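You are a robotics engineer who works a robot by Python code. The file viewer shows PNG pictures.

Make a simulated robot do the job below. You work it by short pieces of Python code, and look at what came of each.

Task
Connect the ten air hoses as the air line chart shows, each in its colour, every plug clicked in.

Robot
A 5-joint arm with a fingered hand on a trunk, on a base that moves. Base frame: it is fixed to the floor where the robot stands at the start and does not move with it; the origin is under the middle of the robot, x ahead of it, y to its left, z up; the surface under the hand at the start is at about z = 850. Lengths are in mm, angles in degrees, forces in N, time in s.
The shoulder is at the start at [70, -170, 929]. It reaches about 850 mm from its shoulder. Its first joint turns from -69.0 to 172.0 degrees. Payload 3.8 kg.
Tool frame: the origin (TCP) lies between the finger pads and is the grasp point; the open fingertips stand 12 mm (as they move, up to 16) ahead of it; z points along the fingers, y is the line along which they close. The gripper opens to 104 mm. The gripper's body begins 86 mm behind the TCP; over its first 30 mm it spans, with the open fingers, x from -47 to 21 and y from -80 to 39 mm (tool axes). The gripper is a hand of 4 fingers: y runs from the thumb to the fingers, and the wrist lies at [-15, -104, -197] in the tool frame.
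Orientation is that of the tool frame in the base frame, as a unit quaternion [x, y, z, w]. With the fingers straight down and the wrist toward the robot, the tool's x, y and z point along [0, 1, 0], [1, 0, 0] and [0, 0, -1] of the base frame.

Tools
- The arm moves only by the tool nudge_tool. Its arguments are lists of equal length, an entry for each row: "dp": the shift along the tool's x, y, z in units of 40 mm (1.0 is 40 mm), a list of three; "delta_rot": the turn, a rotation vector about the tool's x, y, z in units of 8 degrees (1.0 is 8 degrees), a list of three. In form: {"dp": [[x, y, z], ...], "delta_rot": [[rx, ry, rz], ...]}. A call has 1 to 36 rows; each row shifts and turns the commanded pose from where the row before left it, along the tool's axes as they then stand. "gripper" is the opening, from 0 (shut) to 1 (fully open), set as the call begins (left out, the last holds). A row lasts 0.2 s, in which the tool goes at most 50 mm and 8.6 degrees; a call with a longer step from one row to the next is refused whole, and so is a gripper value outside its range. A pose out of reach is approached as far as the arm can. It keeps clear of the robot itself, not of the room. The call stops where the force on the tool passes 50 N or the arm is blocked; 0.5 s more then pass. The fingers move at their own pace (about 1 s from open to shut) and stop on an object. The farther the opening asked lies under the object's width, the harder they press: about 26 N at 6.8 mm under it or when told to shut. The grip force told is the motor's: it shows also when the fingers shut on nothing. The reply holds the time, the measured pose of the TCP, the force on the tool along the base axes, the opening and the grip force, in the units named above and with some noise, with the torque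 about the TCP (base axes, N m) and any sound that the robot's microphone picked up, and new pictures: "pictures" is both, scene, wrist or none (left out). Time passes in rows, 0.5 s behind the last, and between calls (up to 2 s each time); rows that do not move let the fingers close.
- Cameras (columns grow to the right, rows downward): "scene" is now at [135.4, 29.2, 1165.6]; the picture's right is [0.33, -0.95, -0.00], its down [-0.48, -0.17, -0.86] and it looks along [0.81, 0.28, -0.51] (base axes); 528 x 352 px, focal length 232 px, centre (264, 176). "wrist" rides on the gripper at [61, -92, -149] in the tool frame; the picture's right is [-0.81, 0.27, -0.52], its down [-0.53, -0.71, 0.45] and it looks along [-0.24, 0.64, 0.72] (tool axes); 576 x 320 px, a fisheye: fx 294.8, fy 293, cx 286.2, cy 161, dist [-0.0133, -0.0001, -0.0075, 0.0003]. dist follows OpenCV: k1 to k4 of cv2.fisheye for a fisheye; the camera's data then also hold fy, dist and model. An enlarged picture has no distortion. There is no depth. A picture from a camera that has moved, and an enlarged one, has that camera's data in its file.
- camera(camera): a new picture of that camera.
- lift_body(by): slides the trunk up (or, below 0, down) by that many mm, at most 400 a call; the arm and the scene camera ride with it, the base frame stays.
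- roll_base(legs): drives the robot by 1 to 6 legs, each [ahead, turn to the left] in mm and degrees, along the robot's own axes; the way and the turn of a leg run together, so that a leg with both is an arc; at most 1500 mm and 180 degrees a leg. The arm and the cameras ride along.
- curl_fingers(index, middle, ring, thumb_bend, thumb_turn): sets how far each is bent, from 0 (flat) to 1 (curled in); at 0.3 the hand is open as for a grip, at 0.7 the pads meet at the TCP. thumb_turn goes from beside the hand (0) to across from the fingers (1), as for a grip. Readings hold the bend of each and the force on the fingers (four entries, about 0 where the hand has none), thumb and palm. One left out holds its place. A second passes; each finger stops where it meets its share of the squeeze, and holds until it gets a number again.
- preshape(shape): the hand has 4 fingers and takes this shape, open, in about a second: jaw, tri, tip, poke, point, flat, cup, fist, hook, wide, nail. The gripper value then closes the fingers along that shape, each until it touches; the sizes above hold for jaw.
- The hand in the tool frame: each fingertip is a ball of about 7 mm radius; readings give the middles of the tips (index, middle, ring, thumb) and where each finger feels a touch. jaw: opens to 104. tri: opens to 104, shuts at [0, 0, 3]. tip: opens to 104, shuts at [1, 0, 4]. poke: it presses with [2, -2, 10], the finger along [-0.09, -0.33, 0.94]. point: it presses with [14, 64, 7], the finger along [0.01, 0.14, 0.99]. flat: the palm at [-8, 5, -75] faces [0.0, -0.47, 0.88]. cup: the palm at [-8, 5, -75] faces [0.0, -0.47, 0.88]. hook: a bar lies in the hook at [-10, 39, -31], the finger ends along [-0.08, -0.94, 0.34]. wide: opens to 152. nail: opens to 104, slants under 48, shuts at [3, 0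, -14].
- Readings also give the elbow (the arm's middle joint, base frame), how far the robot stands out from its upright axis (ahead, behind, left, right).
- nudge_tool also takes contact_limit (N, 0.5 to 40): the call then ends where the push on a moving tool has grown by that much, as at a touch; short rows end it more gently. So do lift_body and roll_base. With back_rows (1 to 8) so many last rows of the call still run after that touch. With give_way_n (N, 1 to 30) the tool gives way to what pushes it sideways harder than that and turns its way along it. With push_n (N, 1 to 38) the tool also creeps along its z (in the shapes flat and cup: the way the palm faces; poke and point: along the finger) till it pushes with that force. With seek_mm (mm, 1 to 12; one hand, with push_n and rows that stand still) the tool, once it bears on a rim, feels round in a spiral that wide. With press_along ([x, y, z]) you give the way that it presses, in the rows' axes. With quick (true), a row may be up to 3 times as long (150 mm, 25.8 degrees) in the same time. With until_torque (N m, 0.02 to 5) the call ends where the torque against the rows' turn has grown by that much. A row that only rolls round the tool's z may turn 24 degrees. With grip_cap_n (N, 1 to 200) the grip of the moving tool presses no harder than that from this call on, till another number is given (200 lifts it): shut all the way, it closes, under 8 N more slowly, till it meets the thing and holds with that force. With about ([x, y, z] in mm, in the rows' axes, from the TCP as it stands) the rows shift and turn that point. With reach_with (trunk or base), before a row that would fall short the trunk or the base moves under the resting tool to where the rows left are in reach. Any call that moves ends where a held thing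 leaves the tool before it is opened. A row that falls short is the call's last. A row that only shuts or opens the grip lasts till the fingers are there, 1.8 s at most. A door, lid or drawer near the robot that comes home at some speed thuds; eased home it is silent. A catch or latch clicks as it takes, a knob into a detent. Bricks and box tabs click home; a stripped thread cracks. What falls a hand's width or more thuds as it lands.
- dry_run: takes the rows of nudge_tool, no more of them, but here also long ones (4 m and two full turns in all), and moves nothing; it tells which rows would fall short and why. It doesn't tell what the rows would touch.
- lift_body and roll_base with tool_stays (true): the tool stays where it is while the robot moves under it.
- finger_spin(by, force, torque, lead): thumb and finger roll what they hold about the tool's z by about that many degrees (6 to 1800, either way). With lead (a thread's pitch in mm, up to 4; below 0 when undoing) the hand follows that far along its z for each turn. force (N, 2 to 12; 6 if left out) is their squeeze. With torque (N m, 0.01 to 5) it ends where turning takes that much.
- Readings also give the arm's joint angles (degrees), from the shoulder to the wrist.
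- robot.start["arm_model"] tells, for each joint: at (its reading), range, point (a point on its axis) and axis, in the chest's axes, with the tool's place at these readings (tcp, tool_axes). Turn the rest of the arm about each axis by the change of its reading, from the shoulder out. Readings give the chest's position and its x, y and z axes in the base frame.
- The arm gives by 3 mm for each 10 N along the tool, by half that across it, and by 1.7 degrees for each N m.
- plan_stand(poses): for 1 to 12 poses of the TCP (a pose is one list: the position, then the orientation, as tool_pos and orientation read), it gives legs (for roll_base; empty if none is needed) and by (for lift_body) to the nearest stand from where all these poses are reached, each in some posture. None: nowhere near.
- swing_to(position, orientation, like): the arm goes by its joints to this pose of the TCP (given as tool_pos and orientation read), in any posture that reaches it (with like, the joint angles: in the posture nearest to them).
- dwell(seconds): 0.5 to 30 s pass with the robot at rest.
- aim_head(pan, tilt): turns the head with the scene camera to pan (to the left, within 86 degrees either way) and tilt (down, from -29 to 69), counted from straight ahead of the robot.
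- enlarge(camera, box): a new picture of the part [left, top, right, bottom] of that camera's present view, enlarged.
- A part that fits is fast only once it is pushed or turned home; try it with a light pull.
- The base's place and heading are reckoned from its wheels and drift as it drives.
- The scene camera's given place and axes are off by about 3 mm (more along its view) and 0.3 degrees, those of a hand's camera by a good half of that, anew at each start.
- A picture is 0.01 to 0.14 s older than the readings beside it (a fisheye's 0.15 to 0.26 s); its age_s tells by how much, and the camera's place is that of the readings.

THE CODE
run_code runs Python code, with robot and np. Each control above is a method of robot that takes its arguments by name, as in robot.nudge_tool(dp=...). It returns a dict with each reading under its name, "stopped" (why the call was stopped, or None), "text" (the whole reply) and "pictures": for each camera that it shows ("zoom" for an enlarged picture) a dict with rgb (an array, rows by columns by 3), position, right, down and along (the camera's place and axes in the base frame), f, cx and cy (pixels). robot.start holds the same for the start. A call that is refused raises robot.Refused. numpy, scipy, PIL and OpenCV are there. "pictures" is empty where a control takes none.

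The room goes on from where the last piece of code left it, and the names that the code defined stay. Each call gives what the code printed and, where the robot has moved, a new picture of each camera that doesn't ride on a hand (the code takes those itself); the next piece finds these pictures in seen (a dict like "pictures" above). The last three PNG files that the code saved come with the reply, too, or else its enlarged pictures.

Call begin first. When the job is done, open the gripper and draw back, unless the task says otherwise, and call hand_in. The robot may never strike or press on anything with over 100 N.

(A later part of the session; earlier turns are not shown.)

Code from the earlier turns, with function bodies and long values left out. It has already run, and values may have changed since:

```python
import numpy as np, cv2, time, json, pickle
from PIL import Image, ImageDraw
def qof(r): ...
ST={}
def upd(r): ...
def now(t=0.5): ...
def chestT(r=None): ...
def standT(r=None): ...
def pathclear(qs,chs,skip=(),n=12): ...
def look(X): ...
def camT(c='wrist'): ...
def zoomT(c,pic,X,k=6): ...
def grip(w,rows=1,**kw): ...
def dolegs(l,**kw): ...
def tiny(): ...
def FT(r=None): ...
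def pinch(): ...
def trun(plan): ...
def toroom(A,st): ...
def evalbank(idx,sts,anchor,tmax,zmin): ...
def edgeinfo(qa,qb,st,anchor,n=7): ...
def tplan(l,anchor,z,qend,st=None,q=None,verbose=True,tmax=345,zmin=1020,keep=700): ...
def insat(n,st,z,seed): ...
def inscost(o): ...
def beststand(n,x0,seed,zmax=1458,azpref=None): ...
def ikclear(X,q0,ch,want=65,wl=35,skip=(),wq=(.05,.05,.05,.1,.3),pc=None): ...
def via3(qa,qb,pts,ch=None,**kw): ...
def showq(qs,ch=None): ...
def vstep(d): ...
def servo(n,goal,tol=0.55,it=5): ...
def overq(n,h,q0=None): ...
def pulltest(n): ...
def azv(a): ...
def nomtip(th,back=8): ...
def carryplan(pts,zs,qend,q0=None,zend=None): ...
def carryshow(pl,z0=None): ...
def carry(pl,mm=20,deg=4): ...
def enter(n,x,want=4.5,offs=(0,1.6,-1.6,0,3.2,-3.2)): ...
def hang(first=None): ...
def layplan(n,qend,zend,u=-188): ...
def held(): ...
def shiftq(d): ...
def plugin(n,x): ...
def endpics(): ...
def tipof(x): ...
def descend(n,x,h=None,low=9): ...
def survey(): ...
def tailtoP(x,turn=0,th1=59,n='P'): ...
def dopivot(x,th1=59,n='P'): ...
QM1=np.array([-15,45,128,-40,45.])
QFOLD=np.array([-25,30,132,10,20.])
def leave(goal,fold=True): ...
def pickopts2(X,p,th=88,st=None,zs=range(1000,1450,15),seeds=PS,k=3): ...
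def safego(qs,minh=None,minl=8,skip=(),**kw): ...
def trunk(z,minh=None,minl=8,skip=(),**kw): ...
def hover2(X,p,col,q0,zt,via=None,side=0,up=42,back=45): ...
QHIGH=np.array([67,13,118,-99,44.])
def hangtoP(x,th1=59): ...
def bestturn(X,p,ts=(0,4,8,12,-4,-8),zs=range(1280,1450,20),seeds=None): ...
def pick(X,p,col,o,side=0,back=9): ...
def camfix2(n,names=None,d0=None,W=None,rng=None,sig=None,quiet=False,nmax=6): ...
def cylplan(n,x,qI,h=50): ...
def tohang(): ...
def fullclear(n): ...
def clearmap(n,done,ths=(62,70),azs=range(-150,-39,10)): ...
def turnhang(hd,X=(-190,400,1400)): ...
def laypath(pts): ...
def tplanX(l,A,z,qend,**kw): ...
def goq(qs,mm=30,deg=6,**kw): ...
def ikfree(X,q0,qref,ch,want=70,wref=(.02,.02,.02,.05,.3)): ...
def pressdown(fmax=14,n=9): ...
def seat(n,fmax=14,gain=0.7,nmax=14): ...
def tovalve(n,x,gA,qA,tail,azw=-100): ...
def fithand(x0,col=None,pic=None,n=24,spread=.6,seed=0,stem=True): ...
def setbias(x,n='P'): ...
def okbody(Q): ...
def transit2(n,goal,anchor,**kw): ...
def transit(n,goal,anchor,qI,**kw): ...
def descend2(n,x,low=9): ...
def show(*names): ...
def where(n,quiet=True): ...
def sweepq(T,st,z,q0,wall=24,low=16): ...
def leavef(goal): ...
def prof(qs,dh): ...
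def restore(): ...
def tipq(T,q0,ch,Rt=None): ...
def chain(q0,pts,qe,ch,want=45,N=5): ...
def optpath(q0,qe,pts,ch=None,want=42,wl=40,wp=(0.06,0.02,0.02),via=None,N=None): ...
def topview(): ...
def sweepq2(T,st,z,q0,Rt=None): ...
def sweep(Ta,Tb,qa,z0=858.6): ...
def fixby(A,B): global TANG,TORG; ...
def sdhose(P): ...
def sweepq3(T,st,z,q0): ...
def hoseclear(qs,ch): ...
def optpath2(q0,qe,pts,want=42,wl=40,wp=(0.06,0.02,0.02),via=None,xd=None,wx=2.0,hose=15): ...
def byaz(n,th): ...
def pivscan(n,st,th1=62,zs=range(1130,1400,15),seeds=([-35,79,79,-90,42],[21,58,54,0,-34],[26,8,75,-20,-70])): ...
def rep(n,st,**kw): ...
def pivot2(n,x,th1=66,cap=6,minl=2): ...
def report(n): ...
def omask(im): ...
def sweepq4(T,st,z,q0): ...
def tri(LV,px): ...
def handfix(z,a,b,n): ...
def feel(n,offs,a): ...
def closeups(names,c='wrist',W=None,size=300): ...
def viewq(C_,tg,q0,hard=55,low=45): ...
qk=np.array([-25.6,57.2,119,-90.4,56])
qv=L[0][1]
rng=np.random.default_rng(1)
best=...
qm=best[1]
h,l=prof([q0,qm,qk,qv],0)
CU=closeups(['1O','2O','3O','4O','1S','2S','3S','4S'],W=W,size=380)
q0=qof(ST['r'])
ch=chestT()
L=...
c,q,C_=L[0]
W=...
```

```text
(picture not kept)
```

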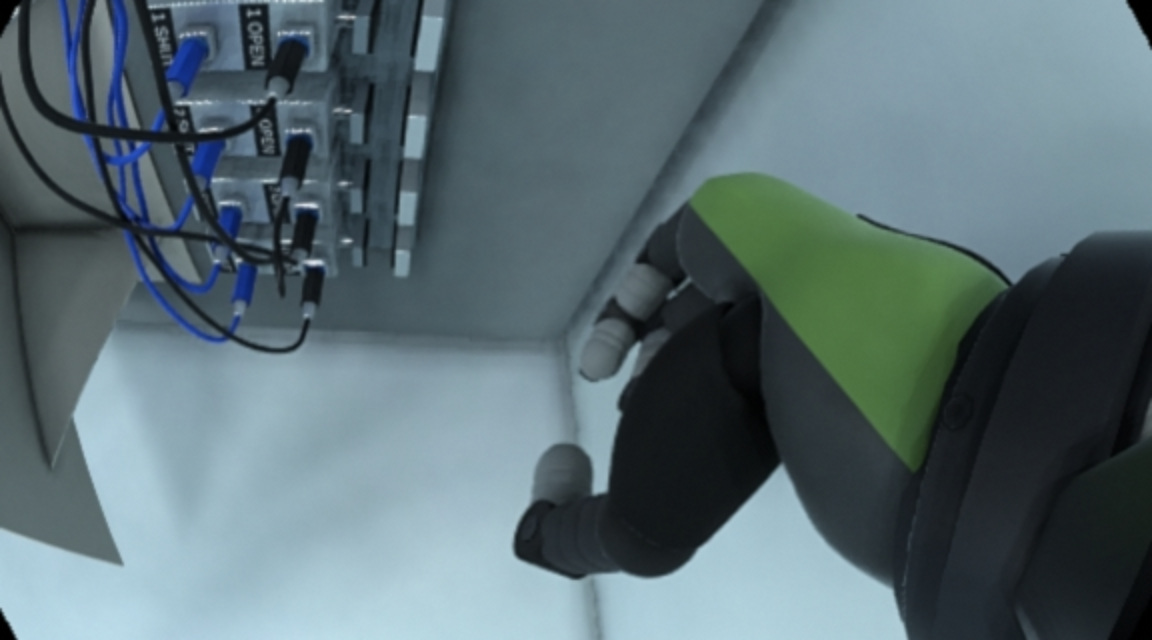

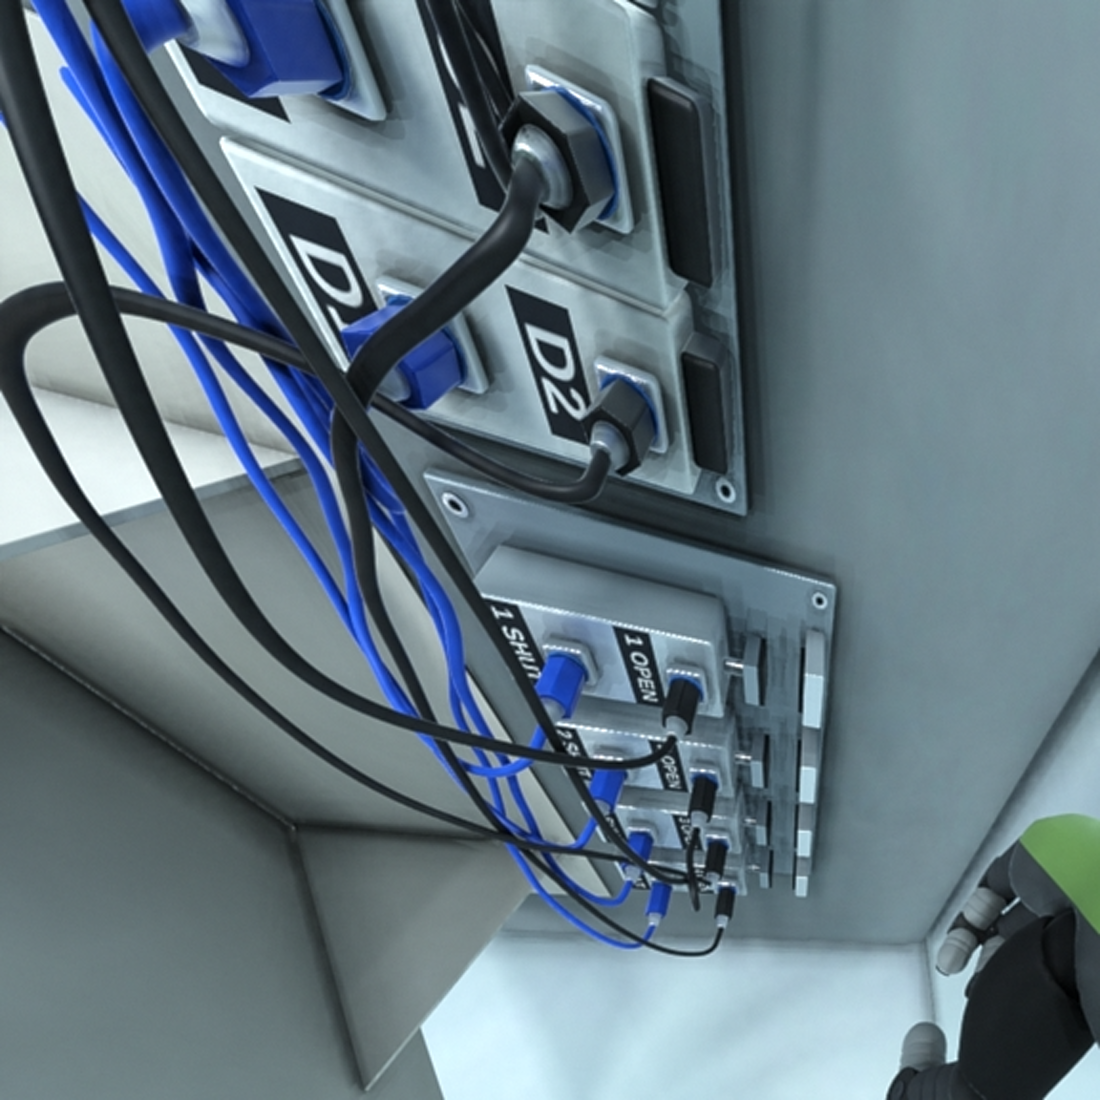

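```python
tiny()
q0=qof(ST['r']); ch=chestT(); path=[qv,qk,qm,QFOLD]; c=pathclear([q0]+path,ch); print(c,hoseclear([q0]+path,ch)); assert c[0]>45
safego(path,mm=22); leave([-760,172,10],fold=False)
upd(robot.preshape(shape='jaw')); r=grip(104,6,grip_cap_n=200); r=now(2); print(r['width'],pinch().round(),FT().round(1))
c=pathclear([qof(r),QHIGH],chestT()); print(c)
H=look([-200,-320,990]); zc=zoomT('scene',H,[-200,-320,990],2.6)['rgb']
H=look([0,0,900]); zb=zoomT('scene',H,[0,0,900],2.2)['rgb']
Image.fromarray(np.hstack([cv2.resize(zc,(792,528)),cv2.resize(zb,(792,528))])).save('a.png')
```

```text
(np.float64(53.6), np.float64(97.3), np.float64(165.7)) 34
legs [[0.0, -55.0], [-169.0, 0.0]] stand [-598.1  148.2  -12.6 1478.9] 
legs [[-167.0, 0.0], [0.0, 21.0]] stand [-759.7  171.    10.1 1478.7] 
[-758.9  172.5    9.7 1477.3]
98.0 [-314.   90. 1284.] [0.2 0.1 0.2]
(np.float64(253.4), np.float64(379.0), np.float64(325.3))
at 5092 s; hardest press of base, trunk or arm so far: 42 N; pictures: scene, t.png, a.png
```

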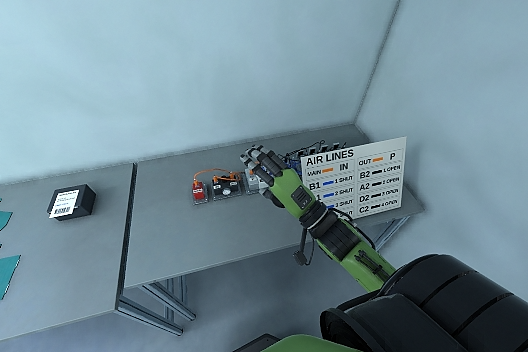

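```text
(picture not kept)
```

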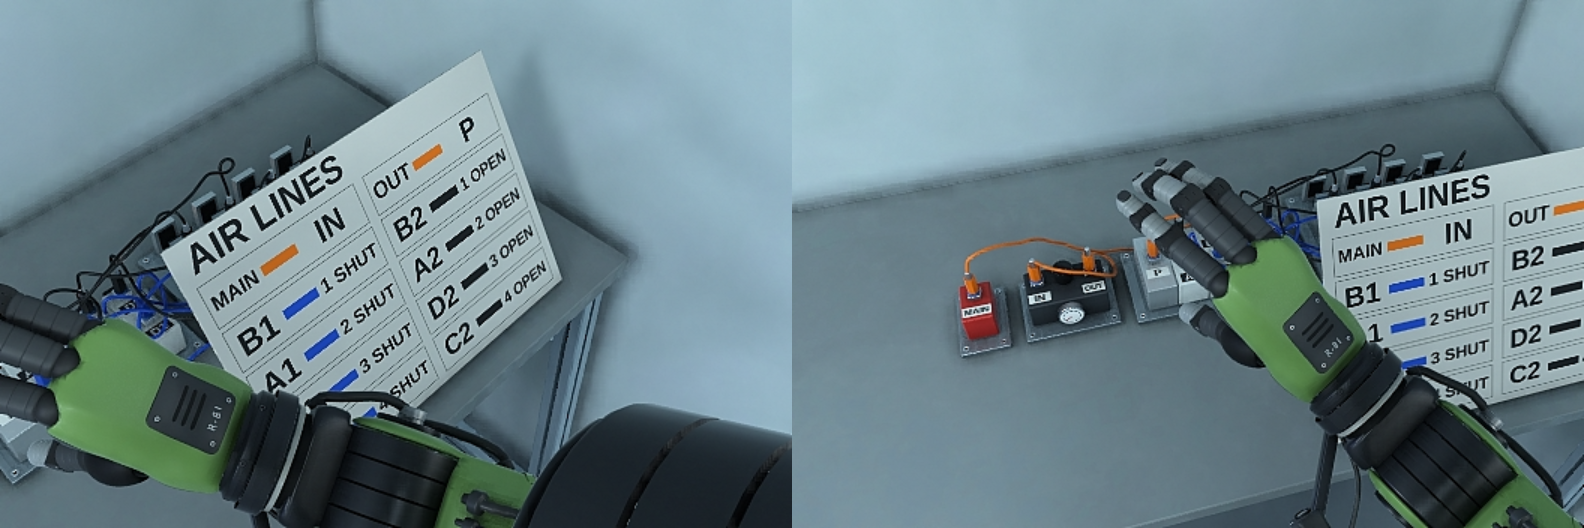

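```python
tiny()
dolegs([0,0,32]); now(3)
H=look([-60,-80,920]); zb=zoomT('scene',H,[-60,-80,920],2.0)['rgb']
Image.fromarray(cv2.resize(zb,(1320,880),interpolation=cv2.INTER_CUBIC)).save('a.png'); print(pinch().round(),ST['r']['width'],ST['r']['text'][-120:])
```

```text
legs [[0.0, 32.0]] stand [-758.8  172.    42.8 1477.3] 
[-339.  345. 1284.] 98.0 , [0.0001, -0.0001, 1.0]]
head pan, tilt: [-67.6, 49.4]
hardest press of base, trunk or arm so far: 42 N
stops so far: 1
at 5101 s; hardest press of base, trunk or arm so far: 42 N; pictures: scene, t.png, a.png
```

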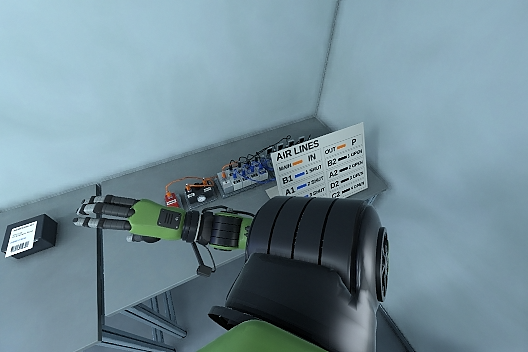

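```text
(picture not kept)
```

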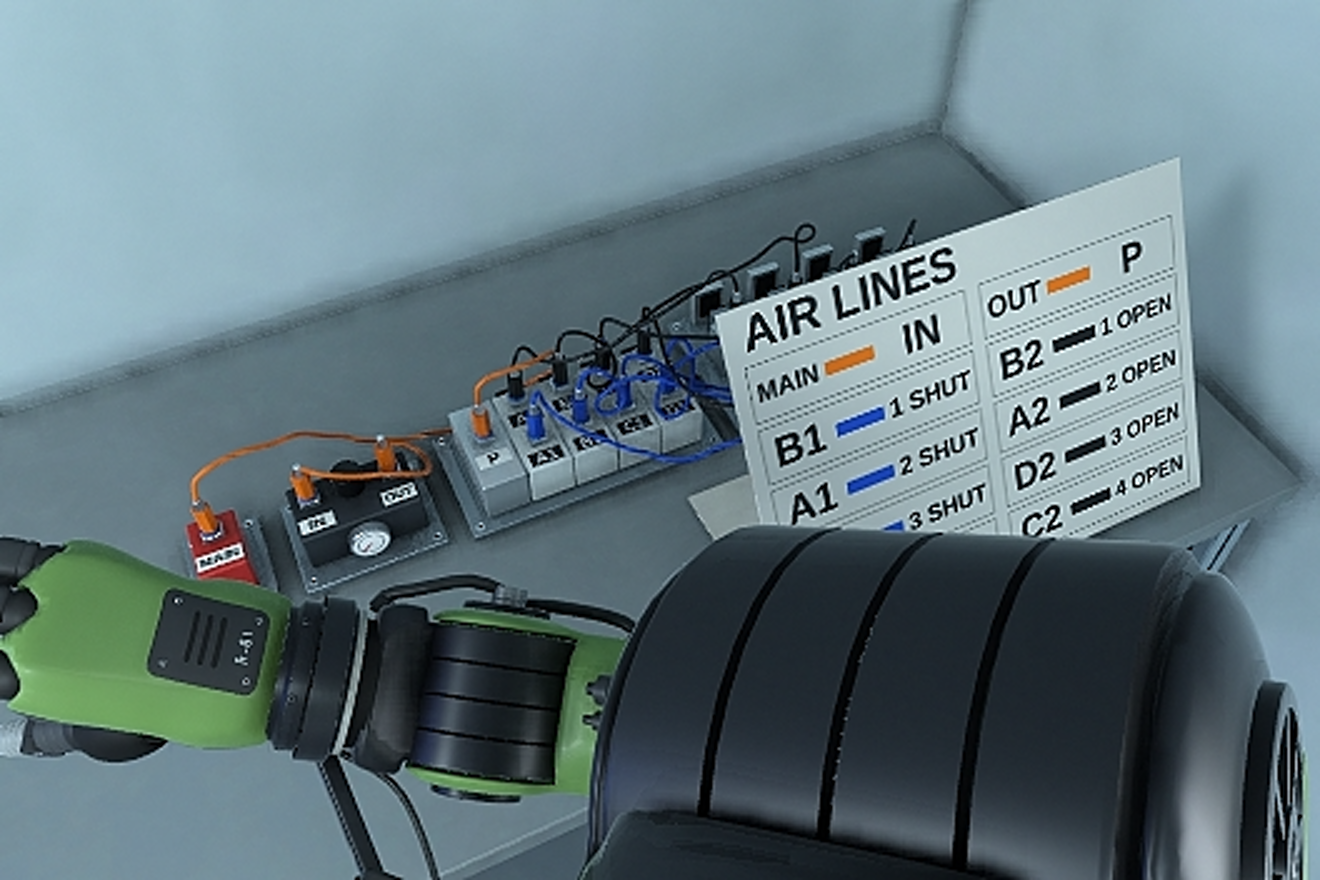

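Request:
hand_in()

```text
Handed in.
```

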